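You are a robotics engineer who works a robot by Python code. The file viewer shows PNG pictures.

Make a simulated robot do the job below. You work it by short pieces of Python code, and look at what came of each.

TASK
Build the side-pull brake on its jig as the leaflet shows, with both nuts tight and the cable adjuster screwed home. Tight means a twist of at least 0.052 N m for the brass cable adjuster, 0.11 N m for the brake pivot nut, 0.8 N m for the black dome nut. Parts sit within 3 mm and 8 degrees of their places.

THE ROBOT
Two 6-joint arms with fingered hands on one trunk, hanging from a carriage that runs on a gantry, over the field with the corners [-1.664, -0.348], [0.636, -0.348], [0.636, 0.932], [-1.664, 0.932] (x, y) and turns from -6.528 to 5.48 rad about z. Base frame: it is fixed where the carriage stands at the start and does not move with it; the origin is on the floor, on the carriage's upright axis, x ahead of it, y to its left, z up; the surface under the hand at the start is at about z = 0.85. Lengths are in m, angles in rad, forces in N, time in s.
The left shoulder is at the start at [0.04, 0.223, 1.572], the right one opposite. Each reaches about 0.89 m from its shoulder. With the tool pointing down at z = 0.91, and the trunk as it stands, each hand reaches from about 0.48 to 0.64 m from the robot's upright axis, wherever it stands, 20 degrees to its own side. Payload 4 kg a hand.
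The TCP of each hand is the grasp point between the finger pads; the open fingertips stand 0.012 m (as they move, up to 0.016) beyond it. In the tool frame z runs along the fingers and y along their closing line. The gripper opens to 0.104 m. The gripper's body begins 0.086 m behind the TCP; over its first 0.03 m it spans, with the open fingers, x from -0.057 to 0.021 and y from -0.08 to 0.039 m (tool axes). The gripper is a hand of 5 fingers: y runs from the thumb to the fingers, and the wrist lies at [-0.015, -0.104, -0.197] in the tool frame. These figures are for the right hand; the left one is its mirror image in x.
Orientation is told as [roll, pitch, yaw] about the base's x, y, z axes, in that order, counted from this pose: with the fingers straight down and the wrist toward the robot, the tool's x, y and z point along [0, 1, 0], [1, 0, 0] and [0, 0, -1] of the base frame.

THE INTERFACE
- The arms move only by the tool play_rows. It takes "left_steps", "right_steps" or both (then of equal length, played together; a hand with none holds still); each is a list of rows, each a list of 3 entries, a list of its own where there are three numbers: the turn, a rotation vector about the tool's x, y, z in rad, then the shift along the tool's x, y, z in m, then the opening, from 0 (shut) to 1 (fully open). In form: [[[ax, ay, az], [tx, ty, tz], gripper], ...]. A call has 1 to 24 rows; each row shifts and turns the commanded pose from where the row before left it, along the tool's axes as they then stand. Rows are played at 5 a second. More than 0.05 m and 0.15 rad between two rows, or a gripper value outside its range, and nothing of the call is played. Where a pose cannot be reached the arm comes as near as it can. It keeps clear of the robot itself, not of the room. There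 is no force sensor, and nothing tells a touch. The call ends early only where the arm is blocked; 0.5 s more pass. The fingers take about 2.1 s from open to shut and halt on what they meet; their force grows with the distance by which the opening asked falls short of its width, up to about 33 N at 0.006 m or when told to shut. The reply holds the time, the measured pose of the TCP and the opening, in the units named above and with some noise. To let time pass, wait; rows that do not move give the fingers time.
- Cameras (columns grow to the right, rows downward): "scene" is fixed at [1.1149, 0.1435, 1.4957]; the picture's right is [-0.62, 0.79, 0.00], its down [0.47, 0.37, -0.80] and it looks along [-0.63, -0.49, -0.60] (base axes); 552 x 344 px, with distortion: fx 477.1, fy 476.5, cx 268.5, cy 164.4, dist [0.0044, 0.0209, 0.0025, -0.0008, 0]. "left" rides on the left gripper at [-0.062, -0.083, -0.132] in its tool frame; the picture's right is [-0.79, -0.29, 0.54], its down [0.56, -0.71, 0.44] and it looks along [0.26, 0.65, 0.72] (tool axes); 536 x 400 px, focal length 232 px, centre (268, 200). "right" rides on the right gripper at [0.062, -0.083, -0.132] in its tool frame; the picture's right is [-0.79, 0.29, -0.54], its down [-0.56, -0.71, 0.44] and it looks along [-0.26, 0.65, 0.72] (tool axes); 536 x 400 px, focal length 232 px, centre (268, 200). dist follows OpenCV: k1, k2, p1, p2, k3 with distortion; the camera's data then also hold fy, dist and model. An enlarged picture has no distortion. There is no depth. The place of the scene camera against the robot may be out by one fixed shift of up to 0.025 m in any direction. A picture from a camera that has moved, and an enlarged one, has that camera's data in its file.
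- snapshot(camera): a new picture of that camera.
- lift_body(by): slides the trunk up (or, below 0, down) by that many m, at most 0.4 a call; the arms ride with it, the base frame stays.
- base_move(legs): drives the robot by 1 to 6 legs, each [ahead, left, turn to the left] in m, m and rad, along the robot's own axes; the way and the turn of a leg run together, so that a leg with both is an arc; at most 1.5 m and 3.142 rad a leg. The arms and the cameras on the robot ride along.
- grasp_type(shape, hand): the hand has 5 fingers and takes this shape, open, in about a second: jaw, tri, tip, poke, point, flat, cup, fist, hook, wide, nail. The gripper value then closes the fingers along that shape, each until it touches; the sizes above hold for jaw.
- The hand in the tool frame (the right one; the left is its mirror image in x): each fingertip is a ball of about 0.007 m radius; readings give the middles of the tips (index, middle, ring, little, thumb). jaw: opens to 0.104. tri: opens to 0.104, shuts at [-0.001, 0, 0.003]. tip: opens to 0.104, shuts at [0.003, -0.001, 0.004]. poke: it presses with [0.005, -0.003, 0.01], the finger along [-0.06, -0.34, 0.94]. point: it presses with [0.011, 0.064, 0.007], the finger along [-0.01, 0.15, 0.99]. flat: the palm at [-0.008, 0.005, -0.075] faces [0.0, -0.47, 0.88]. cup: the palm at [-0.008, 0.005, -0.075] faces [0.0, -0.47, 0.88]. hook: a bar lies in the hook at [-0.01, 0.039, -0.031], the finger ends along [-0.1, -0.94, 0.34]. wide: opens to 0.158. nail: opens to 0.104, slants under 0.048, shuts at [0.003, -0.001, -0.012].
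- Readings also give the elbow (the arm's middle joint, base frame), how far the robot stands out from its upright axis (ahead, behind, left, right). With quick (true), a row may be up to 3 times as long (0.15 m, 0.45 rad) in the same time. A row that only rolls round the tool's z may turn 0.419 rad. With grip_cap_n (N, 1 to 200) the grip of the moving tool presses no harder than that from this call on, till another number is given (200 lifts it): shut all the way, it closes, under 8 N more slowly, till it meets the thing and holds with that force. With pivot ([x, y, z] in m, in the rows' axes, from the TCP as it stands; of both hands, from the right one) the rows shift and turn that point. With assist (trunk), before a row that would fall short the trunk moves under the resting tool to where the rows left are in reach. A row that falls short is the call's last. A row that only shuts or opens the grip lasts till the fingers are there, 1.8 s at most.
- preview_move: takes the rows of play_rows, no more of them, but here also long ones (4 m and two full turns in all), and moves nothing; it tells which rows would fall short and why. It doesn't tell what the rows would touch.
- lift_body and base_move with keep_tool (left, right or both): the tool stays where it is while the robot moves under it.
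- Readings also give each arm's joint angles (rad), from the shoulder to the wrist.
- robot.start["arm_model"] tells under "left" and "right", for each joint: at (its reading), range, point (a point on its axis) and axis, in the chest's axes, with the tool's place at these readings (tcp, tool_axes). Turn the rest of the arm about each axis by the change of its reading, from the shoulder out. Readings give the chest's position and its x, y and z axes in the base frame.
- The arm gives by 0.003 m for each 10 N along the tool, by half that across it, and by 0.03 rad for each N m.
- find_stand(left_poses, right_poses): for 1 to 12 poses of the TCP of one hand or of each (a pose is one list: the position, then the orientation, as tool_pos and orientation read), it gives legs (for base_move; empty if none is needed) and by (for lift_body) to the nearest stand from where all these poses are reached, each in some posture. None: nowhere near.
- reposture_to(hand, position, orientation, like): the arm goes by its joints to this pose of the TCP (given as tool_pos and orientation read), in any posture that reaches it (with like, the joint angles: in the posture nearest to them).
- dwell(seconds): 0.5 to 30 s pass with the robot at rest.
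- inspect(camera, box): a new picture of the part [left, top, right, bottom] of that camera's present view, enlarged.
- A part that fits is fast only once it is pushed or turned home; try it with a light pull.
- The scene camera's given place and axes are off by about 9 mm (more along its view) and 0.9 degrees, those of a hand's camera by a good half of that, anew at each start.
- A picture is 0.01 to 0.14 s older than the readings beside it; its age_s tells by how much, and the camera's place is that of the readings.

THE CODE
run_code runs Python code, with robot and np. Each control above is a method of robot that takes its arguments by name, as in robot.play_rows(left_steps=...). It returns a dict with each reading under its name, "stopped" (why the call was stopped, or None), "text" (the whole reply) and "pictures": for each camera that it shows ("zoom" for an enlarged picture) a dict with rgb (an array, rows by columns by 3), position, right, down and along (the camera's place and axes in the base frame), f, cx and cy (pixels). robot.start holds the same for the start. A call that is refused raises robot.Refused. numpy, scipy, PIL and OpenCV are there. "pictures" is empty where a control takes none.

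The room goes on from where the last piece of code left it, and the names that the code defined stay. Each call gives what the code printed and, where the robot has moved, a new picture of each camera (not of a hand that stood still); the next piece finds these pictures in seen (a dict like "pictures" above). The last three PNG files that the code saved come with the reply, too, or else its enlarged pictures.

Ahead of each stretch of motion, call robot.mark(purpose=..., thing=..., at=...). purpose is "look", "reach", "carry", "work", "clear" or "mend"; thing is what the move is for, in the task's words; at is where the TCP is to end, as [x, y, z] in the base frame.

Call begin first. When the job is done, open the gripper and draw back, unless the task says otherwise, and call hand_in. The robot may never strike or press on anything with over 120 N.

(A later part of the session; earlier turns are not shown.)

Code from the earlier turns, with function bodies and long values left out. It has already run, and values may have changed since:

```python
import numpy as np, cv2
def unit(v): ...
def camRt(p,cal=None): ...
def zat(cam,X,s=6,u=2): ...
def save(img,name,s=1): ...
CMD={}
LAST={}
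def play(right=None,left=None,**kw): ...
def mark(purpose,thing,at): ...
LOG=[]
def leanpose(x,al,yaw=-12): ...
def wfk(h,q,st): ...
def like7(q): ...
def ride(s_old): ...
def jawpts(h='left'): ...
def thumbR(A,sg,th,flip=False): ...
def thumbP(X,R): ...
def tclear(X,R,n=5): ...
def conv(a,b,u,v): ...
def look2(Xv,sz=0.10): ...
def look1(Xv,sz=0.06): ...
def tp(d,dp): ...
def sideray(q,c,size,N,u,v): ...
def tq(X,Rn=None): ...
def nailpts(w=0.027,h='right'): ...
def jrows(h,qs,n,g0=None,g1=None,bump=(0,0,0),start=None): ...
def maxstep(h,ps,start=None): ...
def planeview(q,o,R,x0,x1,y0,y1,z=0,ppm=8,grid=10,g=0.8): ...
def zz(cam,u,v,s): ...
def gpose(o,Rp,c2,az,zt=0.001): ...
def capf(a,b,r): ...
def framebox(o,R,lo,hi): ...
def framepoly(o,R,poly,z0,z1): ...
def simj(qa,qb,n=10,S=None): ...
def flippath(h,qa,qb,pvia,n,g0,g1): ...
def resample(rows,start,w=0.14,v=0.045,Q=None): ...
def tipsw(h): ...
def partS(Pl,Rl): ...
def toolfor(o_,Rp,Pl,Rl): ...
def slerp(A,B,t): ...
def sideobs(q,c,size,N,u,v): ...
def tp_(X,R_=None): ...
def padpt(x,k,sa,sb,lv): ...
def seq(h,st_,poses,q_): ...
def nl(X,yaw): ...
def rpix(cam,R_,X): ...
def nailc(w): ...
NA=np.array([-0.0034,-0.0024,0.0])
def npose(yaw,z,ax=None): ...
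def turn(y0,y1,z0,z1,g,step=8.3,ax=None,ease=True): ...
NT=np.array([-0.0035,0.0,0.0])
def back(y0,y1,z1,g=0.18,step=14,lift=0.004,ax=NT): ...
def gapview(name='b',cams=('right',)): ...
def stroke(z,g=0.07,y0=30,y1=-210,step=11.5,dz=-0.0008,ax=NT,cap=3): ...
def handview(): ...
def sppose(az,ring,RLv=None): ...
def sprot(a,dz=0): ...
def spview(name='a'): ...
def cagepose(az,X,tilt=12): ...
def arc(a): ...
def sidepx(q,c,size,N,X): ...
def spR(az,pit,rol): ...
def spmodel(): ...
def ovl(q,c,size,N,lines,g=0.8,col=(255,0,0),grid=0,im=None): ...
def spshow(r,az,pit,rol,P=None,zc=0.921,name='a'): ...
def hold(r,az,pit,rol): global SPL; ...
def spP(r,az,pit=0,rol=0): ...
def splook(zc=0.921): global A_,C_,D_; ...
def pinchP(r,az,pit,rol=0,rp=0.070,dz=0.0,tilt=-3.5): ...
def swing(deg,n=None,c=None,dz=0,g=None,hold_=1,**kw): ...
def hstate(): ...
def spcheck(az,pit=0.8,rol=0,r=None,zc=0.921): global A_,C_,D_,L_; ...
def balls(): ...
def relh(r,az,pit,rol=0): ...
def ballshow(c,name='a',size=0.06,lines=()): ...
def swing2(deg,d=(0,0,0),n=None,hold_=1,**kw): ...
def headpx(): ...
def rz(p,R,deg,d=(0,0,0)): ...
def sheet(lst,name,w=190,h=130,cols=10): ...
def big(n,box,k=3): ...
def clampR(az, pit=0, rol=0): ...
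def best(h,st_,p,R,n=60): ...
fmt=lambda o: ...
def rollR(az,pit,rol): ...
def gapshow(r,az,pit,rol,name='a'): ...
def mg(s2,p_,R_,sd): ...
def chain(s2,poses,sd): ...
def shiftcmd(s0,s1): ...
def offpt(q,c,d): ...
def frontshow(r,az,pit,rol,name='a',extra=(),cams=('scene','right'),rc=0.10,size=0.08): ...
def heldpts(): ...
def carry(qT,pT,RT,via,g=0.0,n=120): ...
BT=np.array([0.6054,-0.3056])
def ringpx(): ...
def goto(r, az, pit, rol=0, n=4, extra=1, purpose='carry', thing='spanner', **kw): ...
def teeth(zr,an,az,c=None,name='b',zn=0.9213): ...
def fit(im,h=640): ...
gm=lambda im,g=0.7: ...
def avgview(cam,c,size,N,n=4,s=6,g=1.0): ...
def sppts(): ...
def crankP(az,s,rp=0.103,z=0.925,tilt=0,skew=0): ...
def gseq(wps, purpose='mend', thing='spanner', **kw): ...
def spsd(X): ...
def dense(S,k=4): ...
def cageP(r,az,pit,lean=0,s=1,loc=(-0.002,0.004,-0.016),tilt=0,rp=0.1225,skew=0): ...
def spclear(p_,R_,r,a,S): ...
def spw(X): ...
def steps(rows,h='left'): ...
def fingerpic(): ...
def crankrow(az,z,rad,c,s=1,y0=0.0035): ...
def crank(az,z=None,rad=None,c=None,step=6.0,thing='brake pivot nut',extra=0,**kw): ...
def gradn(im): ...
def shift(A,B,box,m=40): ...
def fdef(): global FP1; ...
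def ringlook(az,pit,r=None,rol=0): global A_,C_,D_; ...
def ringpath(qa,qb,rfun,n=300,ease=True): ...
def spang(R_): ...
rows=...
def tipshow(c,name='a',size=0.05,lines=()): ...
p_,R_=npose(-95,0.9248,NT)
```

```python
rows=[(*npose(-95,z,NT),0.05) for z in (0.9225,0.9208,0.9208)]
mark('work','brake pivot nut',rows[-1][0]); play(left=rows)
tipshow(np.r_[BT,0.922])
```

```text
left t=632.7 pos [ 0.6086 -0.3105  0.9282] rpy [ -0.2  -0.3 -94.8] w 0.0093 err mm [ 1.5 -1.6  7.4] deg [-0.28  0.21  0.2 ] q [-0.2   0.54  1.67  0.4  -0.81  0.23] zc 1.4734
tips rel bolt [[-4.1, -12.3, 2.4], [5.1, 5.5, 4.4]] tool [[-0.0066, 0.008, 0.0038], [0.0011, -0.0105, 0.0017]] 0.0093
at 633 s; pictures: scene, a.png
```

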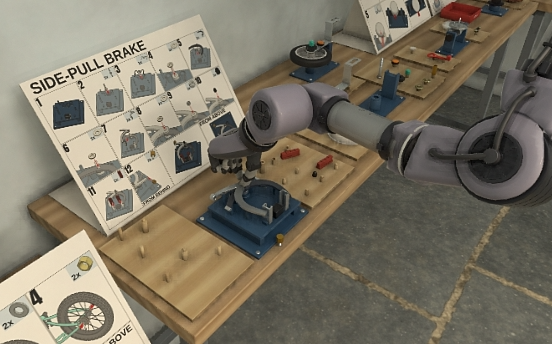

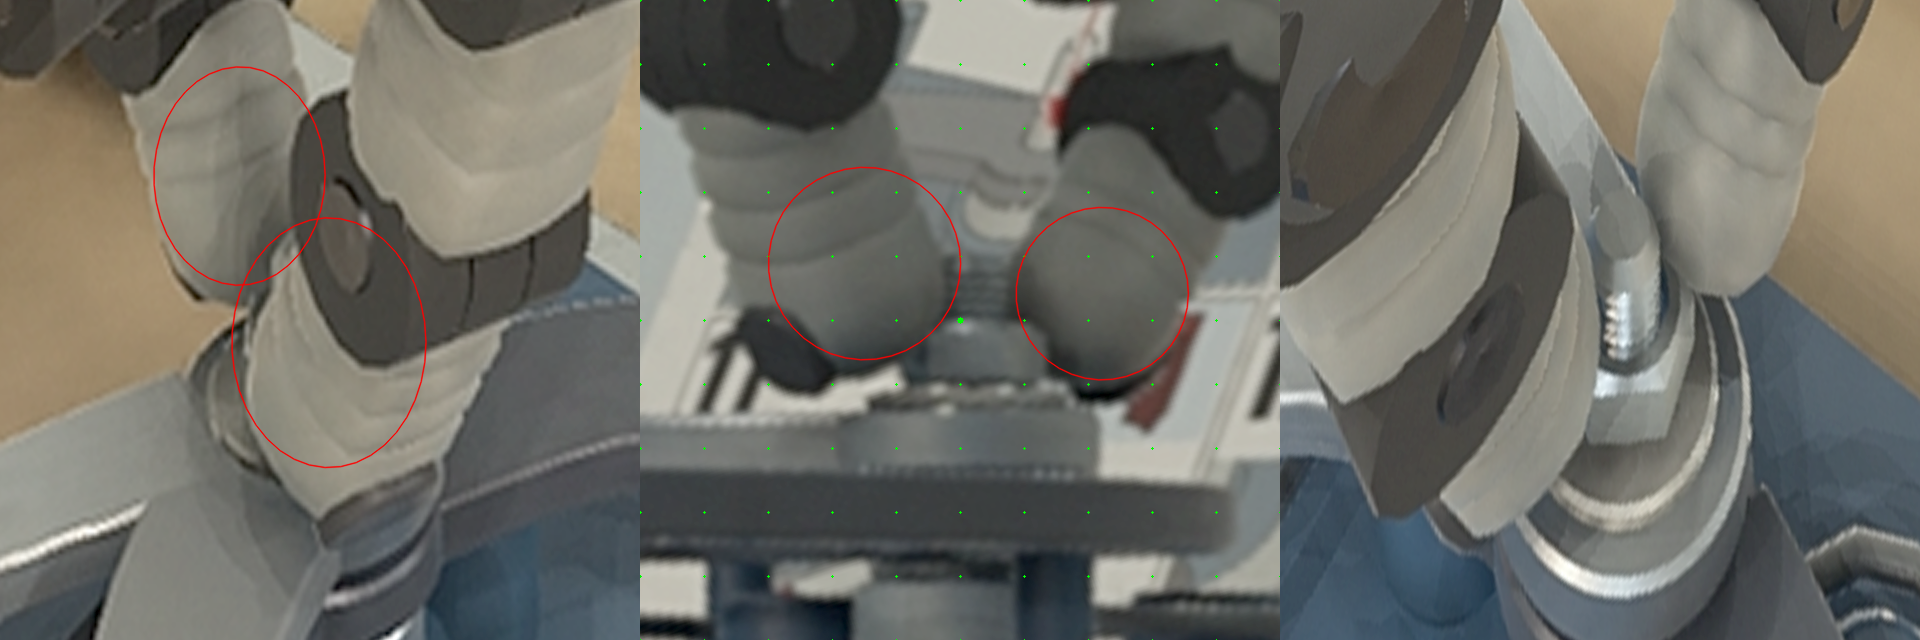

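```python
import inspect as _i
tipshow(np.r_[BT,0.922],'a')
print(NA if 'NA' in globals() else None)
```

```text
tips rel bolt [[-4.1, -12.3, 2.4], [5.1, 5.5, 4.4]] tool [[-0.0066, 0.008, 0.0038], [0.0011, -0.0105, 0.0017]] 0.0093
[-0.0034 -0.0024  0.    ]
at 633 s; pictures: a.png
```

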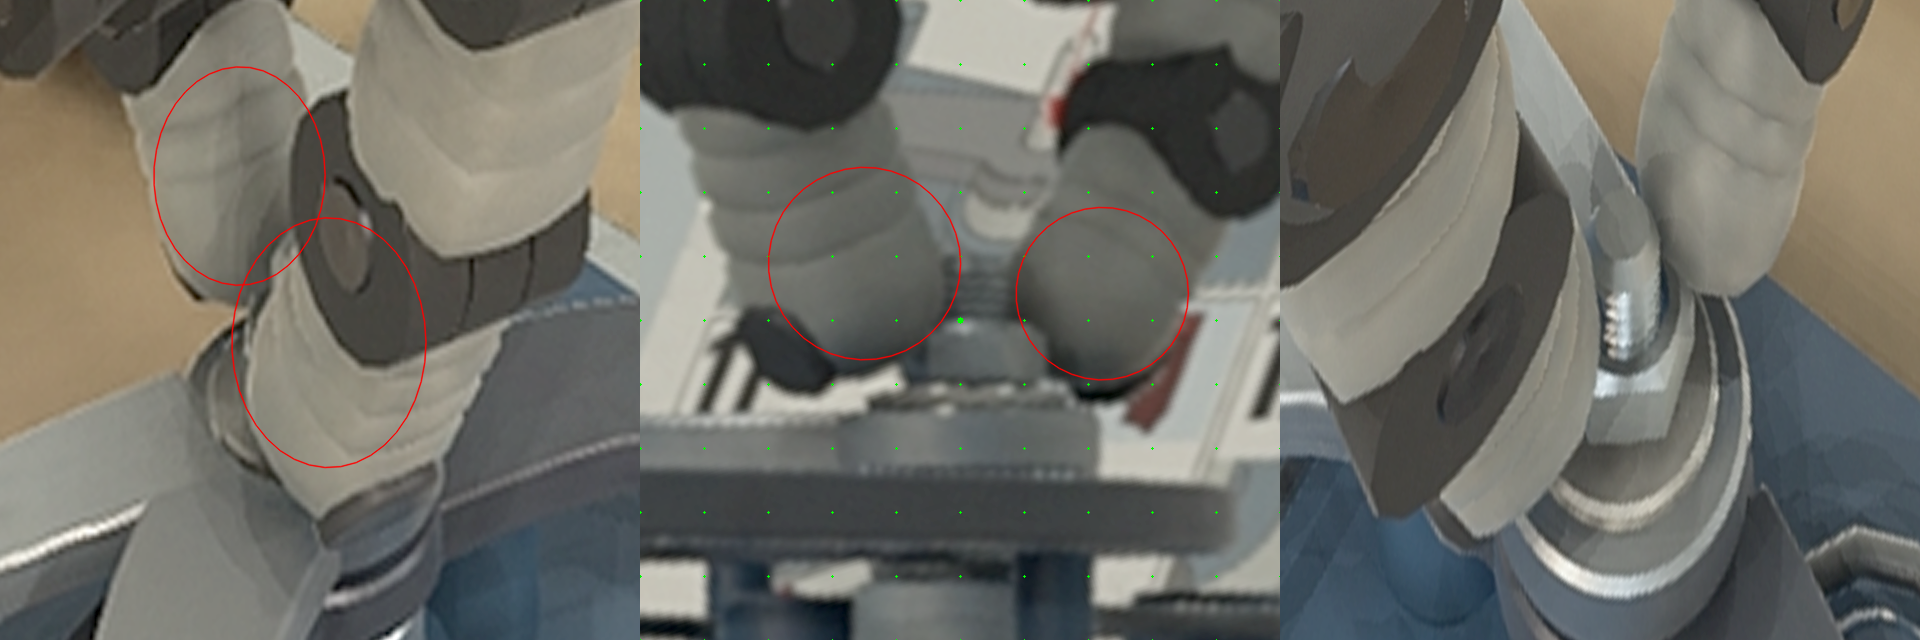

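```python
mark('work','brake pivot nut',np.r_[BT,0.922])
def nutlook(name='a',c=None):
    c=np.r_[BT,0.920] if c is None else c
    ims=[]
    for cam in ('scene','right','left'):
        q_=zat(cam,c,6 if cam!='left' else 5,3)
        ims.append(ovl(q_,c,0.036,640,[],g=0.7,grid=0))
    save(np.hstack(ims),name)
nutlook('a')
play(left=turn(-95,-135,0.9208,0.9208,0.05,step=7,ax=NT),grip_cap_n=8)
print(LAST['left_tool_pos'],LAST['left_orientation'],CMD['left'][0])
nutlook('b')
T=tipsw('left')[[0,4]];print(((T-np.r_[BT,0.922])*1000).round(1),LAST['left_width'])
```

```text
left t=634.7 pos [ 0.6076 -0.3136  0.9295] rpy [   0.5   -0.5 -134.9] w 0.0067 err mm [ 1.5 -2.5  8.7] deg [-0.66  0.03  0.06] q [-0.09  0.7   1.54  1.14 -0.94 -0.77] zc 1.4734
[0.6086, -0.3143, 0.9291] [0.008, -0.009, -2.355] [ 0.6061 -0.3111  0.9208]
[[-5.8 -7.4  4.6]
 [ 8.5 -3.4  5.2]] 0.0067
at 635 s; pictures: scene, left, a.png, b.png
```

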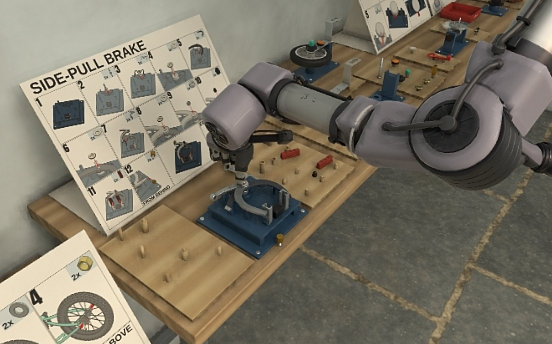

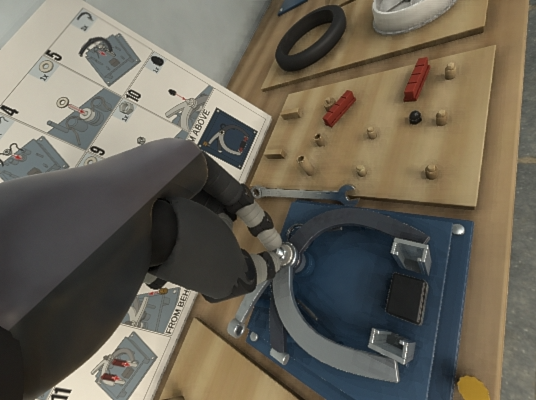

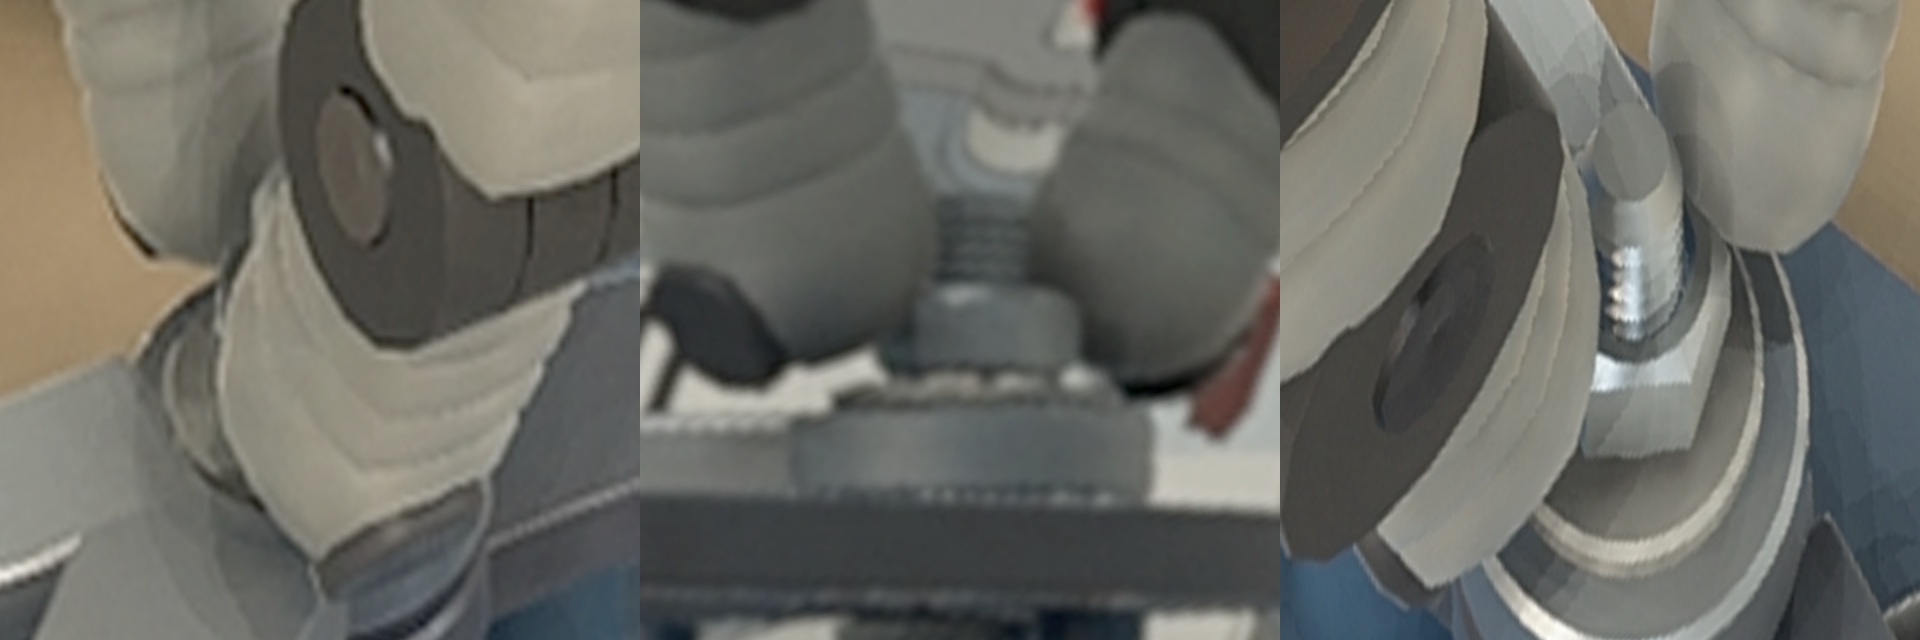

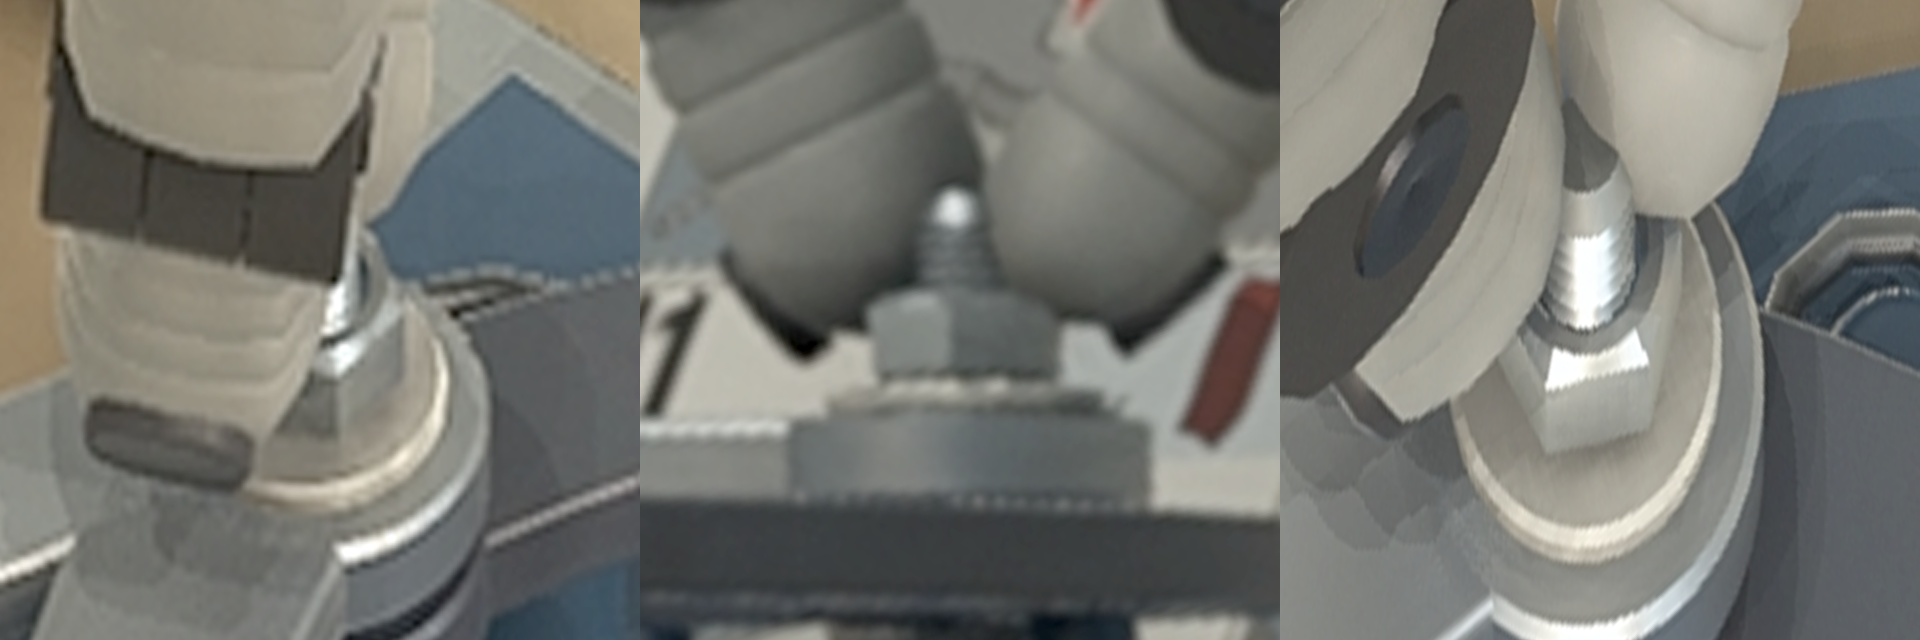

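```python
for e in LOG:
    if e.get('left_shape')=='nail' and 'left_fingertips' in e:
        f=e['left_fingertips']; print(round(e['time_s'],1), np.round(e['left_tool_pos'],4), np.degrees(e['left_orientation']).round(0), e['left_width'], f[0], f[4])
import glob
print(len(glob.glob('*.png')), sorted(glob.glob('*.png'))[:80])
```

```text
145.4 [ 0.6362 -0.1041  0.9219] [  91.   16. -159.] 0.0976 [-0.0108, 0.0574, 0.0033] [-0.0019, -0.0528, 0.0028]
245.8 [ 0.6569 -0.2018  1.0364] [ 112.  -75. -169.] 0.1009 [-0.011, 0.0571, 0.0027] [-0.0013, -0.0586, 0.0026]
251.1 [ 0.5716 -0.1967  0.8649] [-0.  0. 12.] 0.0265 [-0.0073, 0.0175, -0.0117] [-0.0011, -0.0226, -0.0126]
252.4 [ 0.5722 -0.1998  0.8533] [-0.  0. 12.] 0.0203 [-0.0065, 0.0157, -0.0116] [-0.0012, -0.0183, -0.0126]
253.1 [ 0.5716 -0.2038  0.8512] [ 0.  0. 15.] 0.0204 [-0.0065, 0.0157, -0.0116] [-0.0012, -0.0183, -0.0126]
254.9 [ 0.5718 -0.2036  0.8515] [ 0.  0. 15.] 0.0076 [-0.0076, 0.0101, -0.011] [0.0, -0.0138, -0.0126]
256.3 [ 0.5714 -0.1988  0.8803] [ 0.  0. 15.] 0.0075 [-0.0076, 0.0101, -0.011] [0.0, -0.0138, -0.0126]
258.2 [ 0.6079 -0.305   0.9245] [ 1. -0. -3.] 0.0078 [-0.0077, 0.0093, -0.0113] [0.0003, -0.0146, -0.0122]
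258.7 [ 0.6086 -0.3036  0.9245] [ 0. -0. -3.] 0.0078 [-0.0077, 0.0093, -0.0113] [0.0003, -0.0146, -0.0122]
260.0 [ 0.6095 -0.3041  0.9074] [ 0. -0. -3.] 0.0078 [-0.0077, 0.0093, -0.0113] [0.0002, -0.0146, -0.012]
263.2 [ 0.6134 -0.3079  0.9735] [-32. -17. -10.] 0.0161 [-0.0065, 0.014, -0.0122] [0.0001, -0.0165, -0.0135]
292.7 [ 0.6552 -0.2081  0.9555] [-10.   4.  16.] 0.0942 [-0.0109, 0.0572, 0.0031] [-0.0002, -0.0586, 0.0015]
298.2 [ 0.6563 -0.1703  0.8606] [-17.  11.  33.] 0.0941 [-0.0109, 0.0572, 0.0031] [-0.0008, -0.0586, 0.0012]
304.5 [ 0.6592 -0.1772  0.8542] [-17.  11.  33.] 0.0941 [-0.0109, 0.0572, 0.0031] [-0.0008, -0.0586, 0.0012]
309.1 [ 0.6374 -0.1763  0.8529] [-17.  11.  33.] 0.0941 [-0.0109, 0.0572, 0.0031] [-0.0008, -0.0586, 0.0012]
314.8 [ 0.6292 -0.1775  0.8553] [-17.  11.  33.] 0.0903 [-0.0109, 0.0572, 0.0031] [-0.0007, -0.0554, 0.0013]
319.7 [ 0.632  -0.1749  0.8608] [-17.  11.  33.] 0.0951 [-0.0109, 0.0572, 0.0031] [-0.0005, -0.0592, 0.0016]
324.1 [ 0.6454 -0.1741  0.8559] [-17.  11.  33.] 0.0951 [-0.0109, 0.0572, 0.0031] [-0.0005, -0.0592, 0.0016]
328.7 [ 0.6377 -0.175   0.8551] [-17.  11.  33.] 0.0951 [-0.0109, 0.0572, 0.0031] [-0.0006, -0.0592, 0.0022]
332.1 [ 0.6274 -0.1729  0.853 ] [-17.  11.  33.] 0.0957 [-0.0109, 0.0572, 0.0031] [-0.0013, -0.0602, 0.0022]
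335.1 [ 0.6209 -0.1742  0.8557] [-17.  11.  33.] 0.0982 [-0.0109, 0.0572, 0.0031] [0.0, -0.0593, 0.0009]
338.4 [ 0.5717 -0.1998  0.8569] [ 0. -0. 14.] 0.0191 [-0.0068, 0.0169, -0.0116] [0.0001, -0.0185, -0.0131]
339.2 [ 0.5725 -0.2025  0.8524] [ 0.  0. 14.] 0.0199 [-0.0068, 0.0169, -0.0116] [0.0001, -0.0185, -0.0131]
341.2 [ 0.572  -0.2038  0.8514] [ 0. -0. 14.] 0.0091 [-0.0078, 0.0099, -0.0113] [-0.0002, -0.0157, -0.0129]
342.7 [ 0.5733 -0.1969  0.8799] [ 0.  0. 14.] 0.009 [-0.0078, 0.0099, -0.0113] [-0.0005, -0.0138, -0.0132]
344.8 [ 0.6093 -0.306   0.9249] [ 0. -0. -3.] 0.0085 [-0.0071, 0.0099, -0.0117] [0.0001, -0.0154, -0.013]
345.8 [ 0.6089 -0.3063  0.9247] [ 0. -0. -3.] 0.0085 [-0.0071, 0.0099, -0.0117] [-0.0012, -0.0148, -0.0117]
347.1 [ 0.6073 -0.3052  0.9146] [ 0. -0. -3.] 0.0085 [-0.0071, 0.0099, -0.0117] [-0.0012, -0.0148, -0.0117]
349.2 [ 0.6067 -0.3066  0.9341] [ 0. -0. -7.] 0.0158 [-0.0065, 0.0138, -0.0118] [-0.0008, -0.0174, -0.0127]
354.4 [ 0.4062 -0.2155  0.8653] [  -0.    0. -176.] 0.0157 [-0.0065, 0.0138, -0.0118] [-0.001, -0.016, -0.0129]
355.2 [ 0.4088 -0.2173  0.8563] [  -0.   -0. -176.] 0.0157 [-0.0065, 0.0138, -0.0118] [-0.001, -0.016, -0.0129]
357.0 [ 0.4083 -0.2146  0.8564] [  -0.    0. -176.] 0.0062 [-0.0071, 0.0087, -0.0121] [-0.0014, -0.0136, -0.0125]
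358.3 [ 0.4108 -0.2159  0.8764] [  -0.    0. -176.] 0.006 [-0.0071, 0.0087, -0.0121] [-0.0014, -0.0136, -0.0125]
361.4 [ 0.5403 -0.2762  0.9519] [  0.   0. -79.] 0.0048 [-0.0073, 0.0073, -0.0126] [-0.0004, -0.0123, -0.0132]
364.7 [ 0.6067 -0.3017  0.9289] [ 0.  0. 24.] 0.0037 [-0.0055, 0.0067, -0.0119] [-0.0009, -0.0114, -0.0131]
365.7 [ 0.6062 -0.3017  0.9231] [ 0.  0. 24.] 0.004 [-0.0055, 0.0067, -0.0119] [-0.0009, -0.0114, -0.0131]
368.4 [ 0.6094 -0.3071  0.9238] [ -0.   0. -52.] 0.0 [-0.0056, 0.001, -0.0128] [-0.0002, -0.006, -0.0136]
370.7 [ 0.6048 -0.3028  0.9494] [0. 0. 5.] 0.0403 [-0.0083, 0.0273, -0.0118] [-0.0001, -0.0283, -0.0136]
3 ['a.png', 'b.png', 'c.png']
at 635 s; pictures: none, as the robot has not moved
```

```python
for e in LOG:
    if 'left_fingertips' in e and (370<e['time_s']<440 or e['time_s']>605):
        f=e['left_fingertips']; print(round(e['time_s'],1), e['left_shape'], ((np.array(e['left_tool_pos'])-np.r_[BT,0.922])*1000).round(1), np.degrees(e['left_orientation']).round(0), e['left_width'], (np.array(f[0])*1000).round(1), (np.array(f[4])*1000).round(1))
```

```text
370.7 nail [-0.6  2.8 27.4] [0. 0. 5.] 0.0403 [ -8.3  27.3 -11.8] [ -0.1 -28.3 -13.6]
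371.7 tip [-0.4  2.6 27.6] [0. 0. 5.] 0.0949 [-10.7  54.2   4.4] [  0.4 -58.6   1.5]
378.6 tip [-1.1  2.9  6.1] [ 0. -0. 30.] 0.0176 [-6.8 13.1  4. ] [  0.1 -16.2   2.7]
382.9 tip [ 3.7 -1.7 10.8] [ -0.  -0. -61.] 0.0085 [-5.7  6.6  2.5] [ 0.9 -7.9  2.3]
384.1 tip [ 2.5 -0.9  8.9] [ -0.  -0. -61.] 0.0119 [-6.   7.8  3.3] [ 2.7 -9.7  2.2]
386.0 tip [ 4.4 -2.6 11.8] [ -0.  -0. -61.] 0.0001 [-6.8  7.   4.8] [ 2.5 -9.   2.8]
388.5 tip [ 3.3 -3.4  8.4] [ -0.  -0. -66.] 0.0082 [-6.5  0.5  0. ] [ 6.8  3.6 -4.3]
389.8 tip [ 3.3  0.9 20.9] [  0.   0. -66.] 0.021 [-7.2 18.3  5.3] [  0.7 -17.7   3.2]
392.9 tip [-2.3  1.3  6.5] [-0. -0. 30.] 0.0176 [-7.4 16.3  4.7] [ -1.1 -16.4   2.5]
394.2 tip [-2.3  1.1  6.6] [-0.  0. 30.] 0.0076 [-5.9 10.7  4.2] [ -0.6 -11.1   2.5]
399.0 tip [ 4.8 -5.6  9.5] [   0.   -0. -121.] 0.0086 [-5.7  8.7  3.3] [-0.5 -9.7  2.7]
402.0 tip [-1.9 -4.   8.8] [  0.  -0. 150.] 0.0086 [-6.1 10.4  4.3] [-0.5 -9.7  2.7]
406.7 tip [-1.4  1.5  3.3] [ 0. -0. 30.] 0.0184 [-6.9 16.4  3.6] [ -0.1 -17.1   3.8]
410.9 tip [-1.  -0.6  9.4] [ 0.  0. 30.] 0.0095 [-5.8  9.2  3.2] [ 0.9 -9.   2.2]
416.3 tip [-1.6 -7.3  8.2] [  0.  -0. 150.] 0.0099 [-5.8  9.6  3.9] [ -0.8 -10.2   1.7]
420.9 tip [-3.   0.9  7. ] [-0. -0. 30.] 0.0159 [-7.3 14.4  5.6] [ -0.7 -17.1   2.8]
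421.7 tip [-2.2  1.2  5.6] [ 0. -0. 30.] 0.0081 [-6.7  9.3  4.1] [ -0.2 -11.3   3.2]
427.0 tip [-4.1 -5.4  9.1] [  0.  -0. 150.] 0.0071 [-5.6  9.1  4.2] [ -0.2 -10.8   1.6]
431.7 tip [-1.8  2.   6.8] [ 0. -0. 30.] 0.0192 [-7.5 15.7  4.6] [  0.2 -18.7   3.3]
432.5 tip [-1.3  1.6  5.1] [ 0. -0. 30.] 0.0102 [-6.3  9.   3.7] [  0.4 -12.4   1.5]
438.1 tip [-1.7 -4.9  8.6] [  0.   0. 150.] 0.0038 [-6.3  9.   3.7] [ -1.2 -11.8   3.5]
605.2 tri [-112.1   15.4  -46.3] [  2.  -0. -98.] 0.0109 [-7.  11.4  3.2] [ -0.2 -11.5   2.9]
607.1 tri [-115.8   18.6   -1.3] [  0.   0. -98.] 0.0109 [-7.4 13.3  4. ] [  0.6 -13.7   2.9]
608.9 tri [-81.6  13.2 -41.3] [  9.   0. -98.] 0.027 [-7.2 21.2  4.3] [ -0.5 -21.8   2.7]
611.2 tri [-81.7  14.6 -41.1] [  9.   0. -98.] 0.0 [-6.5  2.6  3.9] [ 0.1 -2.8  3.1]
614.0 tri [-88.7  17.9  -9.3] [  0.  -0. -98.] 0.0 [-6.5  2.6  3.9] [ 0.1 -2.8  3.1]
615.4 tri [-88.4  13.  -10.5] [ -0. -13. -97.] 0.0 [-5.2 -0.7  3.7] [ 1.1  3.7 -0.3]
619.2 tri [-80.7 -42.4  12.1] [-19. -63. -51.] 0.0 [-4.4 -0.1  2.7] [ 1.2  5.5 -0.1]
622.6 tri [ 3.5 -0.5 36.8] [ -0.  -0. -95.] 0.0 [-4.8 -0.6  2.1] [1.4 2.3 1.3]
624.1 tip [ 3.3 -0.3 36.7] [ -0.  -0. -95.] 0.0976 [-9.9 48.2  5.7] [  0.  -53.8   3.2]
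627.7 tip [ 4.2 -1.1  4.7] [ -0.   0. -95.] 0.0171 [-7.7 14.3  4.3] [  0.4 -15.2   3.1]
629.1 tip [ 3.7 -2.1  7. ] [ -0.  -0. -95.] 0.0035 [-5.3 11.5  3.4] [ 1.4 -9.   2.7]
630.5 tip [ 2.7 -2.8  3.5] [ -0.  -0. -95.] 0.0155 [-7.2 15.1  4.2] [ -0.7 -17.5   2.3]
631.6 tip [ 2.8 -3.7  6.8] [ -0.  -0. -95.] 0.0073 [-6.2  9.3  3.8] [  0.8 -10.6   4. ]
632.7 tip [ 4.7 -4.8  5.7] [ -0.  -0. -95.] 0.0093 [-6.6  8.   3.8] [  1.1 -10.5   1.7]
634.7 tip [ 3.2 -8.7  7.1] [   0.   -1. -135.] 0.0067 [-6.1  5.2  2.9] [ 1.2 -7.7  2.2]
at 635 s; pictures: none, as the robot has not moved
```

```python
mark('mend','brake pivot nut',np.r_[BT,0.926])
rows=[(*npose(-135,0.9255,NT),0.05),(*npose(-135,0.929,NT),0.16)]
r2=turn(-135,-70,0.929,0.9265,0.16,step=16,ax=NT)
rows+=r2+[r2[-1]]
play(left=rows,grip_cap_n=3)
tipshow(np.r_[BT,0.922],'a')
```

```text
left t=636.7 pos [ 0.6083 -0.3063  0.9287] rpy [  0.   -0.1 -69.8] w 0.0169 err mm [1.4 1.1 2.2] deg [-0.04 -0.04  0.21] q [-0.17  0.4   1.66 -0.02 -0.96  0.74] zc 1.4733
tips rel bolt [[1.3, -15.4, 2.5], [-3.5, 14.6, 2.7]] tool [[-0.0066, 0.0132, 0.0042], [-0.0007, -0.0166, 0.0039]] 0.0169
at 637 s; pictures: scene, left, a.png
```

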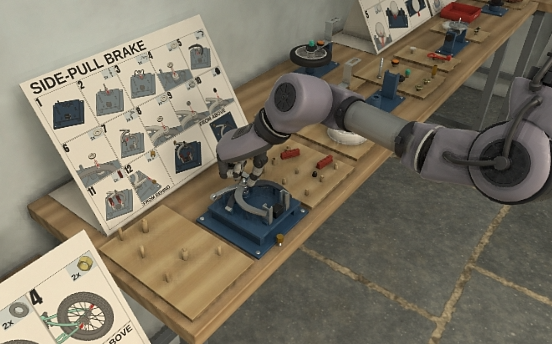

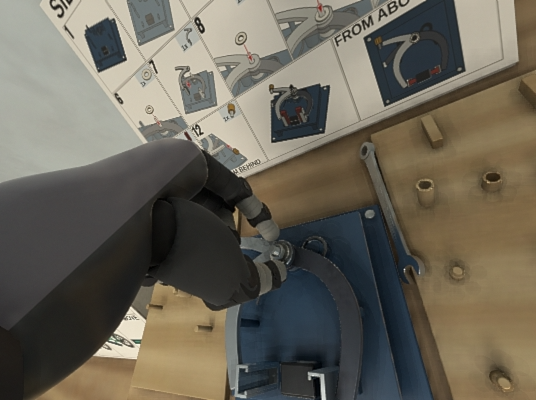

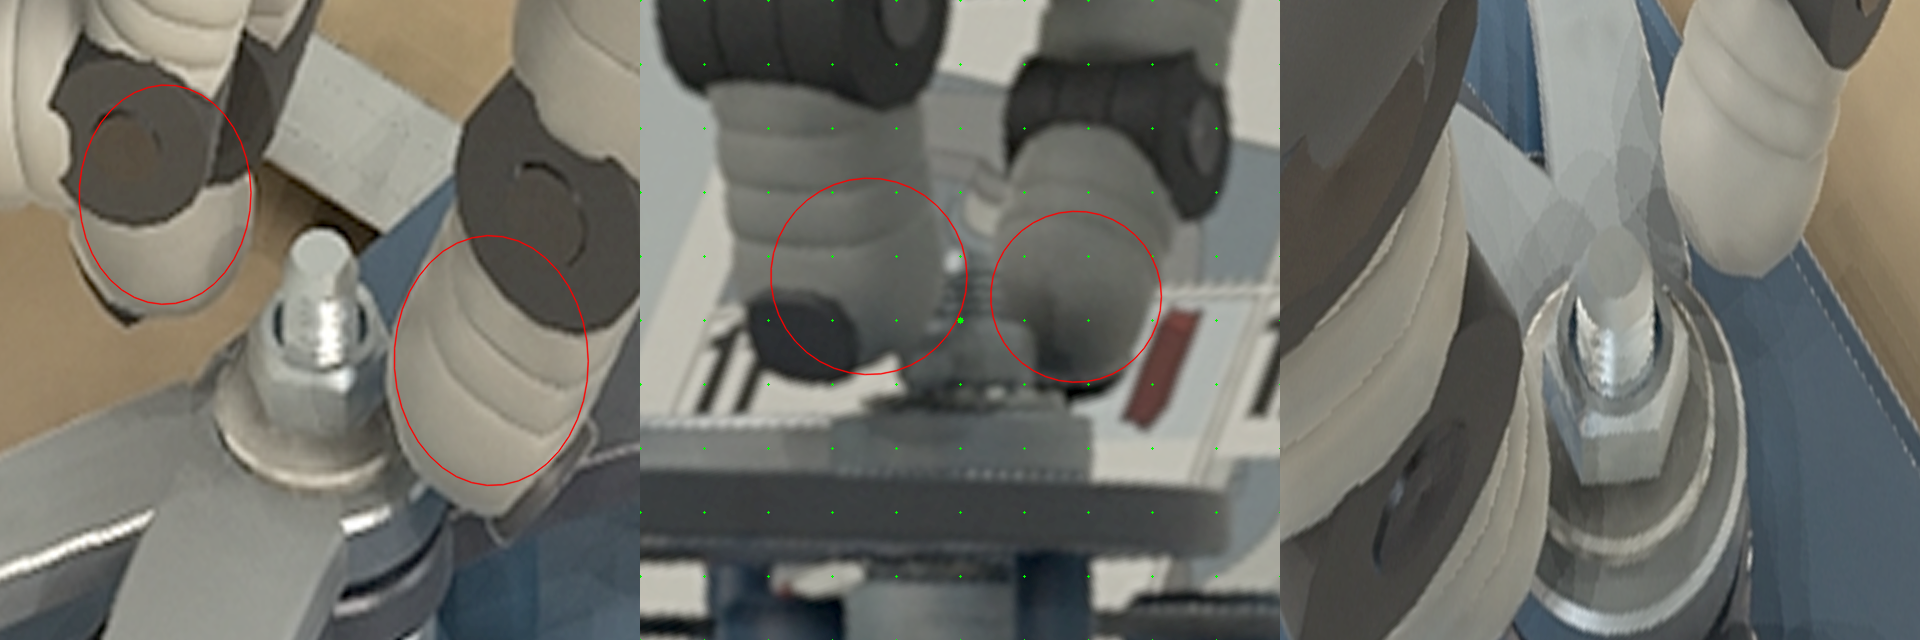

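```python
mark('work','brake pivot nut',np.r_[BT,0.926])
play(left=[(*npose(-70,0.9250,NT),0.16),(*npose(-70,0.9250,NT),0.075),(*npose(-70,0.9250,NT),0.075)],grip_cap_n=3)
tipshow(np.r_[BT,0.922],'a')
```

```text
left t=638.4 pos [ 0.6085 -0.3071  0.9279] rpy [  0.   -0.1 -69.8] w 0.0077 err mm [1.6 0.3 2.9] deg [-0.06 -0.06  0.19] q [-0.17  0.4   1.66 -0.02 -0.96  0.74] zc 1.4733
tips rel bolt [[0.5, -12.9, 1.8], [-0.5, 8.9, 2.9]] tool [[-0.0064, 0.0098, 0.0042], [0.0002, -0.011, 0.003]] 0.0077
at 638 s; pictures: scene, left, a.png
```

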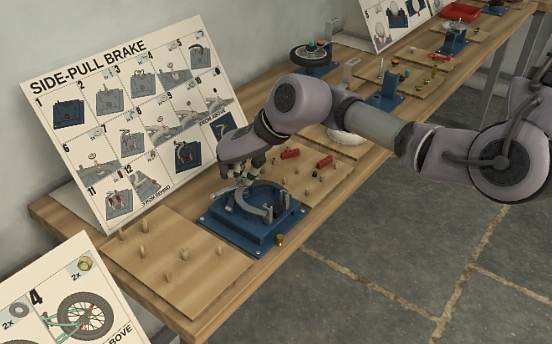

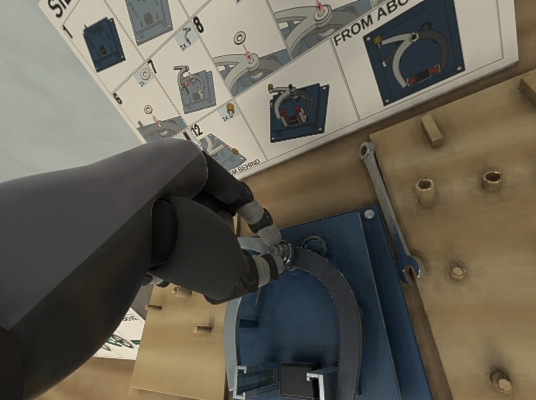

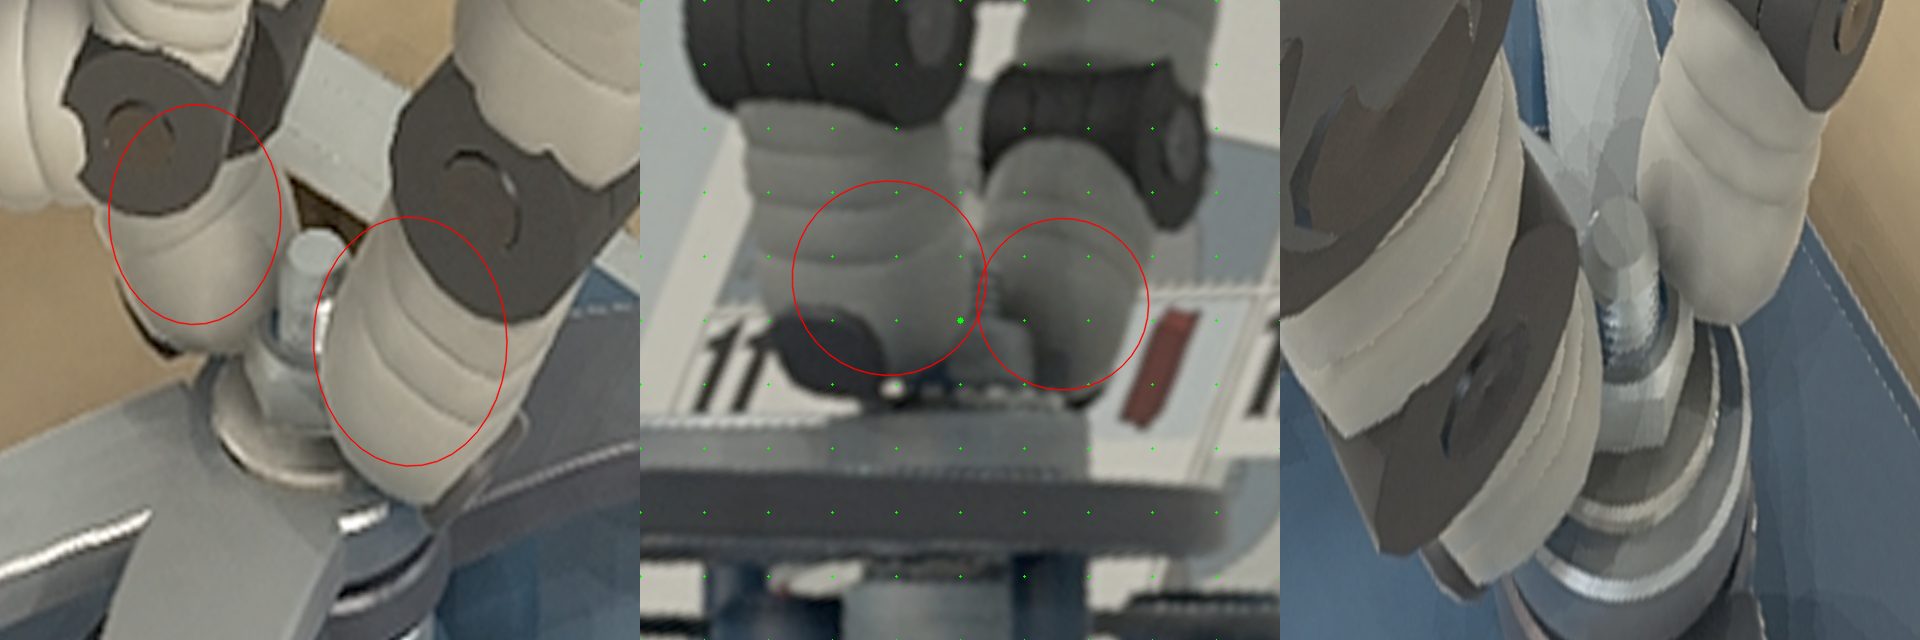

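```python
rows=[(*npose(-70,0.9235,NT),0.035)]+turn(-70,-125,0.9230,0.9222,0.035,step=9,ax=NT)
play(left=rows,grip_cap_n=16)
nutlook('b')
T=tipsw('left')[[0,4]];print(((T-np.r_[BT,0.922])*1000).round(1),LAST['left_width'],[LAST['left_fingertips'][i] for i in (0,4)])
```

```text
left t=640.5 pos [ 0.6081 -0.3101  0.9275] rpy [   0.    -0.2 -124.7] w 0.0037 err mm [1.7 0.5 5.3] deg [-0.2   0.1   0.31] q [-0.14  0.68  1.6   0.99 -0.86 -0.52] zc 1.4733
[[-7.8 -8.6 -0.4]
 [ 9.3  4.5  1.2]] 0.0037 [[-0.0059, 0.0098, 0.0054], [0.0007, -0.0107, 0.0037]]
at 644 s; pictures: scene, left, b.png
```

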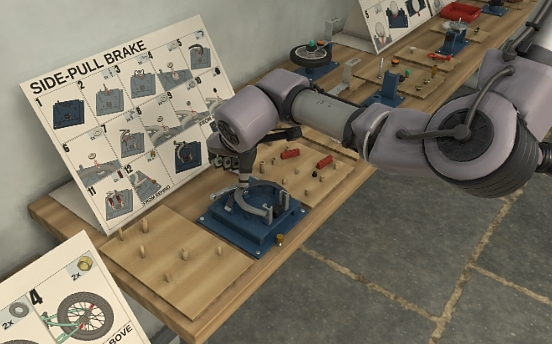

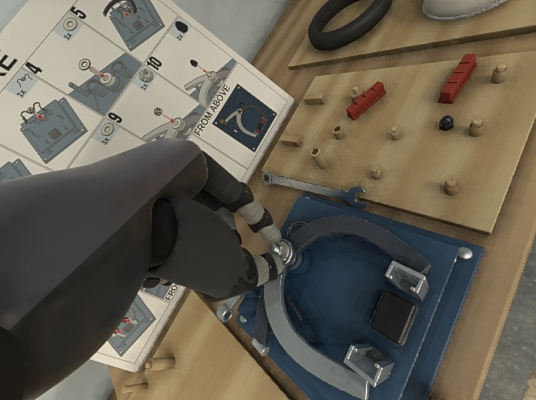

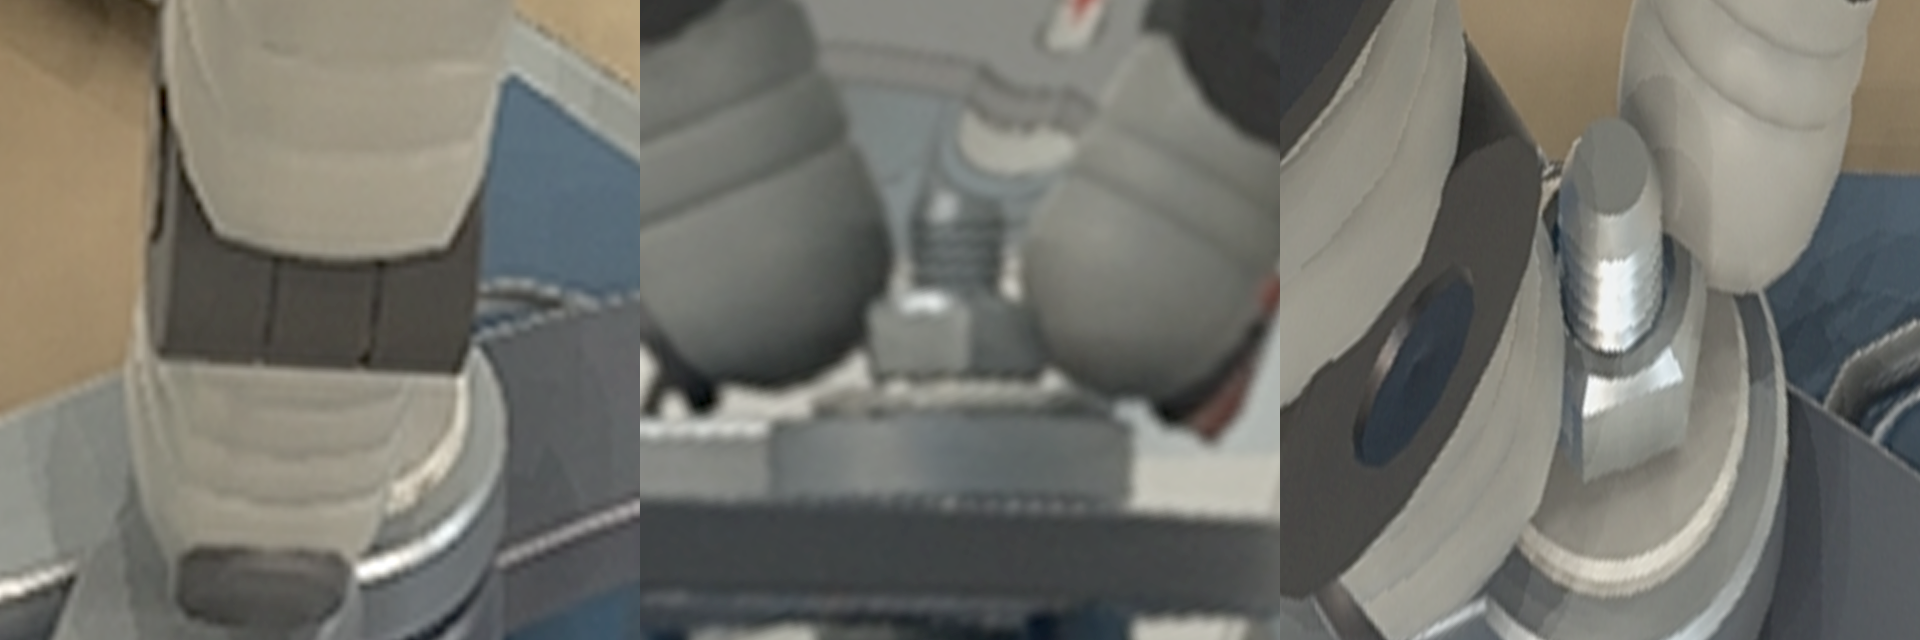

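```python
play(left=turn(-125,-165,0.9222,0.9220,0.035,step=9,ax=NT),grip_cap_n=20)
nutlook('b')
T=tipsw('left')[[0,4]];print(((T-np.r_[BT,0.922])*1000).round(1),LAST['left_width'],[LAST['left_fingertips'][i] for i in (0,4)])
```

```text
left t=649.8 pos [ 0.6059 -0.3112  0.9264] rpy [   0.2    0.2 -164.6] w 0.0047 err mm [1.4 0.8 4.4] deg [-0.14 -0.2   0.4 ] q [ 0.13  0.67  1.3   1.3  -1.32 -1.38] zc 1.4734
[[-13.2  -1.3  -0.3]
 [ 10.8  -1.5   1.9]] 0.0047 [[-0.007, 0.0123, 0.0049], [-0.0005, -0.0108, 0.0028]]
at 651 s; pictures: scene, left, b.png
```

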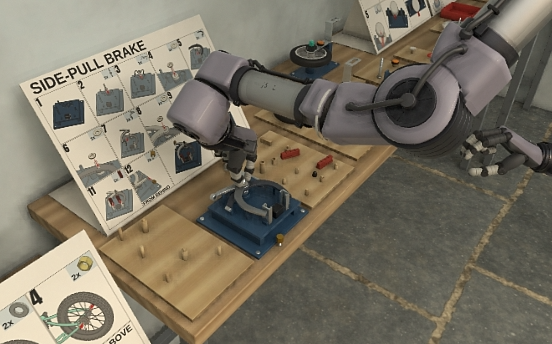

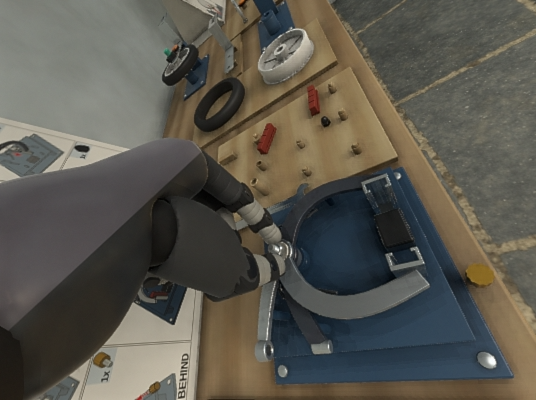

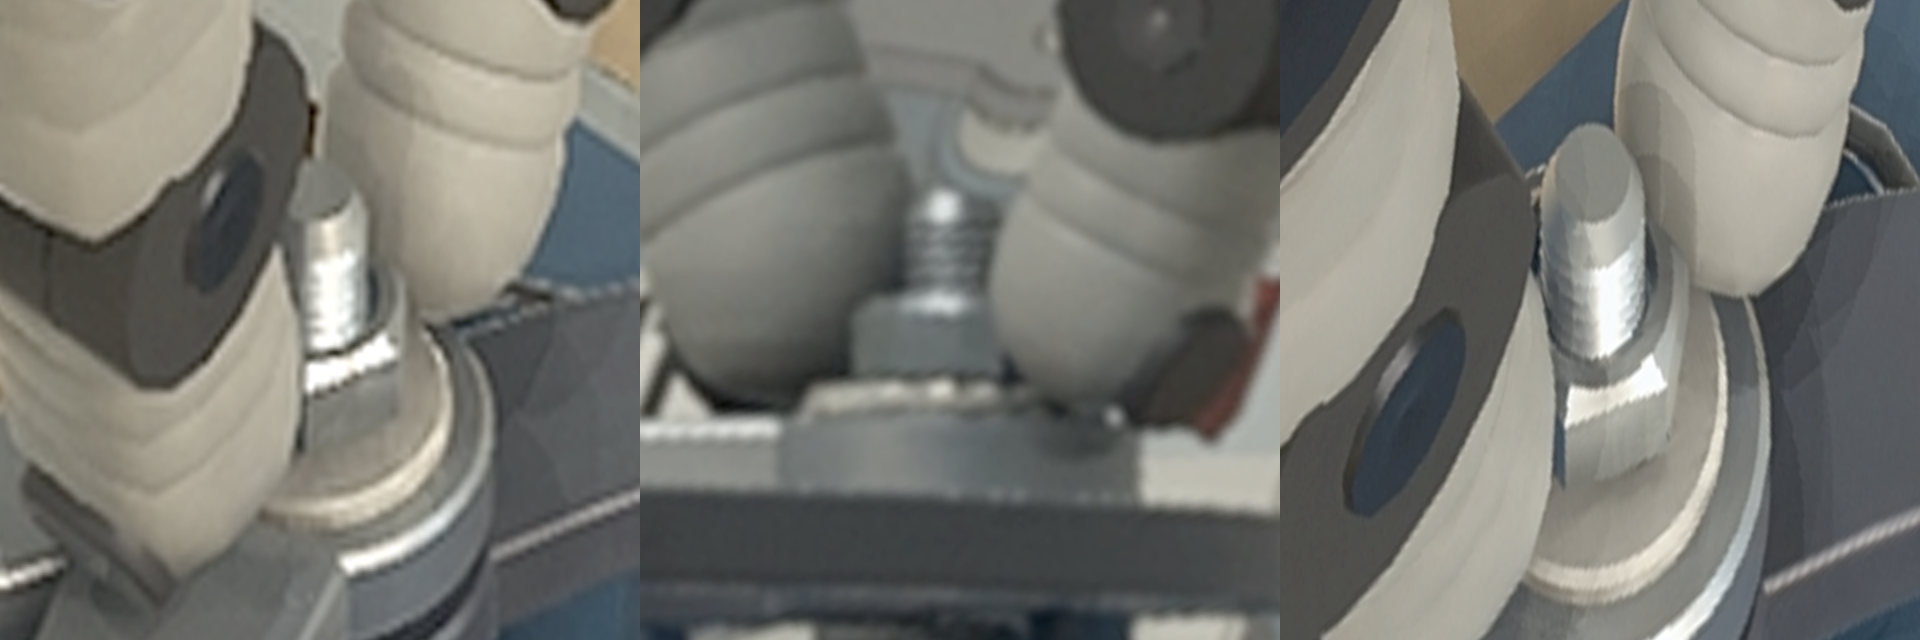

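```python
play(left=turn(-165,-207,0.9220,0.9218,0.035,step=9,ax=NT),grip_cap_n=22)
nutlook('b')
T=tipsw('left')[[0,4]];print(((T-np.r_[BT,0.922])*1000).round(1),LAST['left_width'],[LAST['left_fingertips'][i] for i in (0,4)])
```

```text
left t=652.3 pos [ 0.605  -0.3114  0.9269] rpy [ -0.2  -0.1 153.3] w 0.0041 err mm [3.  0.3 5.1] deg [0.2  0.02 0.34] q [ 0.5   0.52  0.86  0.99 -1.8  -2.14] zc 1.4733
[[-8.2  6.1  0. ]
 [ 9.2 -9.7  1.5]] 0.0041 [[-0.007, 0.0123, 0.0049], [-0.0007, -0.0104, 0.0034]]
at 653 s; pictures: scene, left, b.png
```

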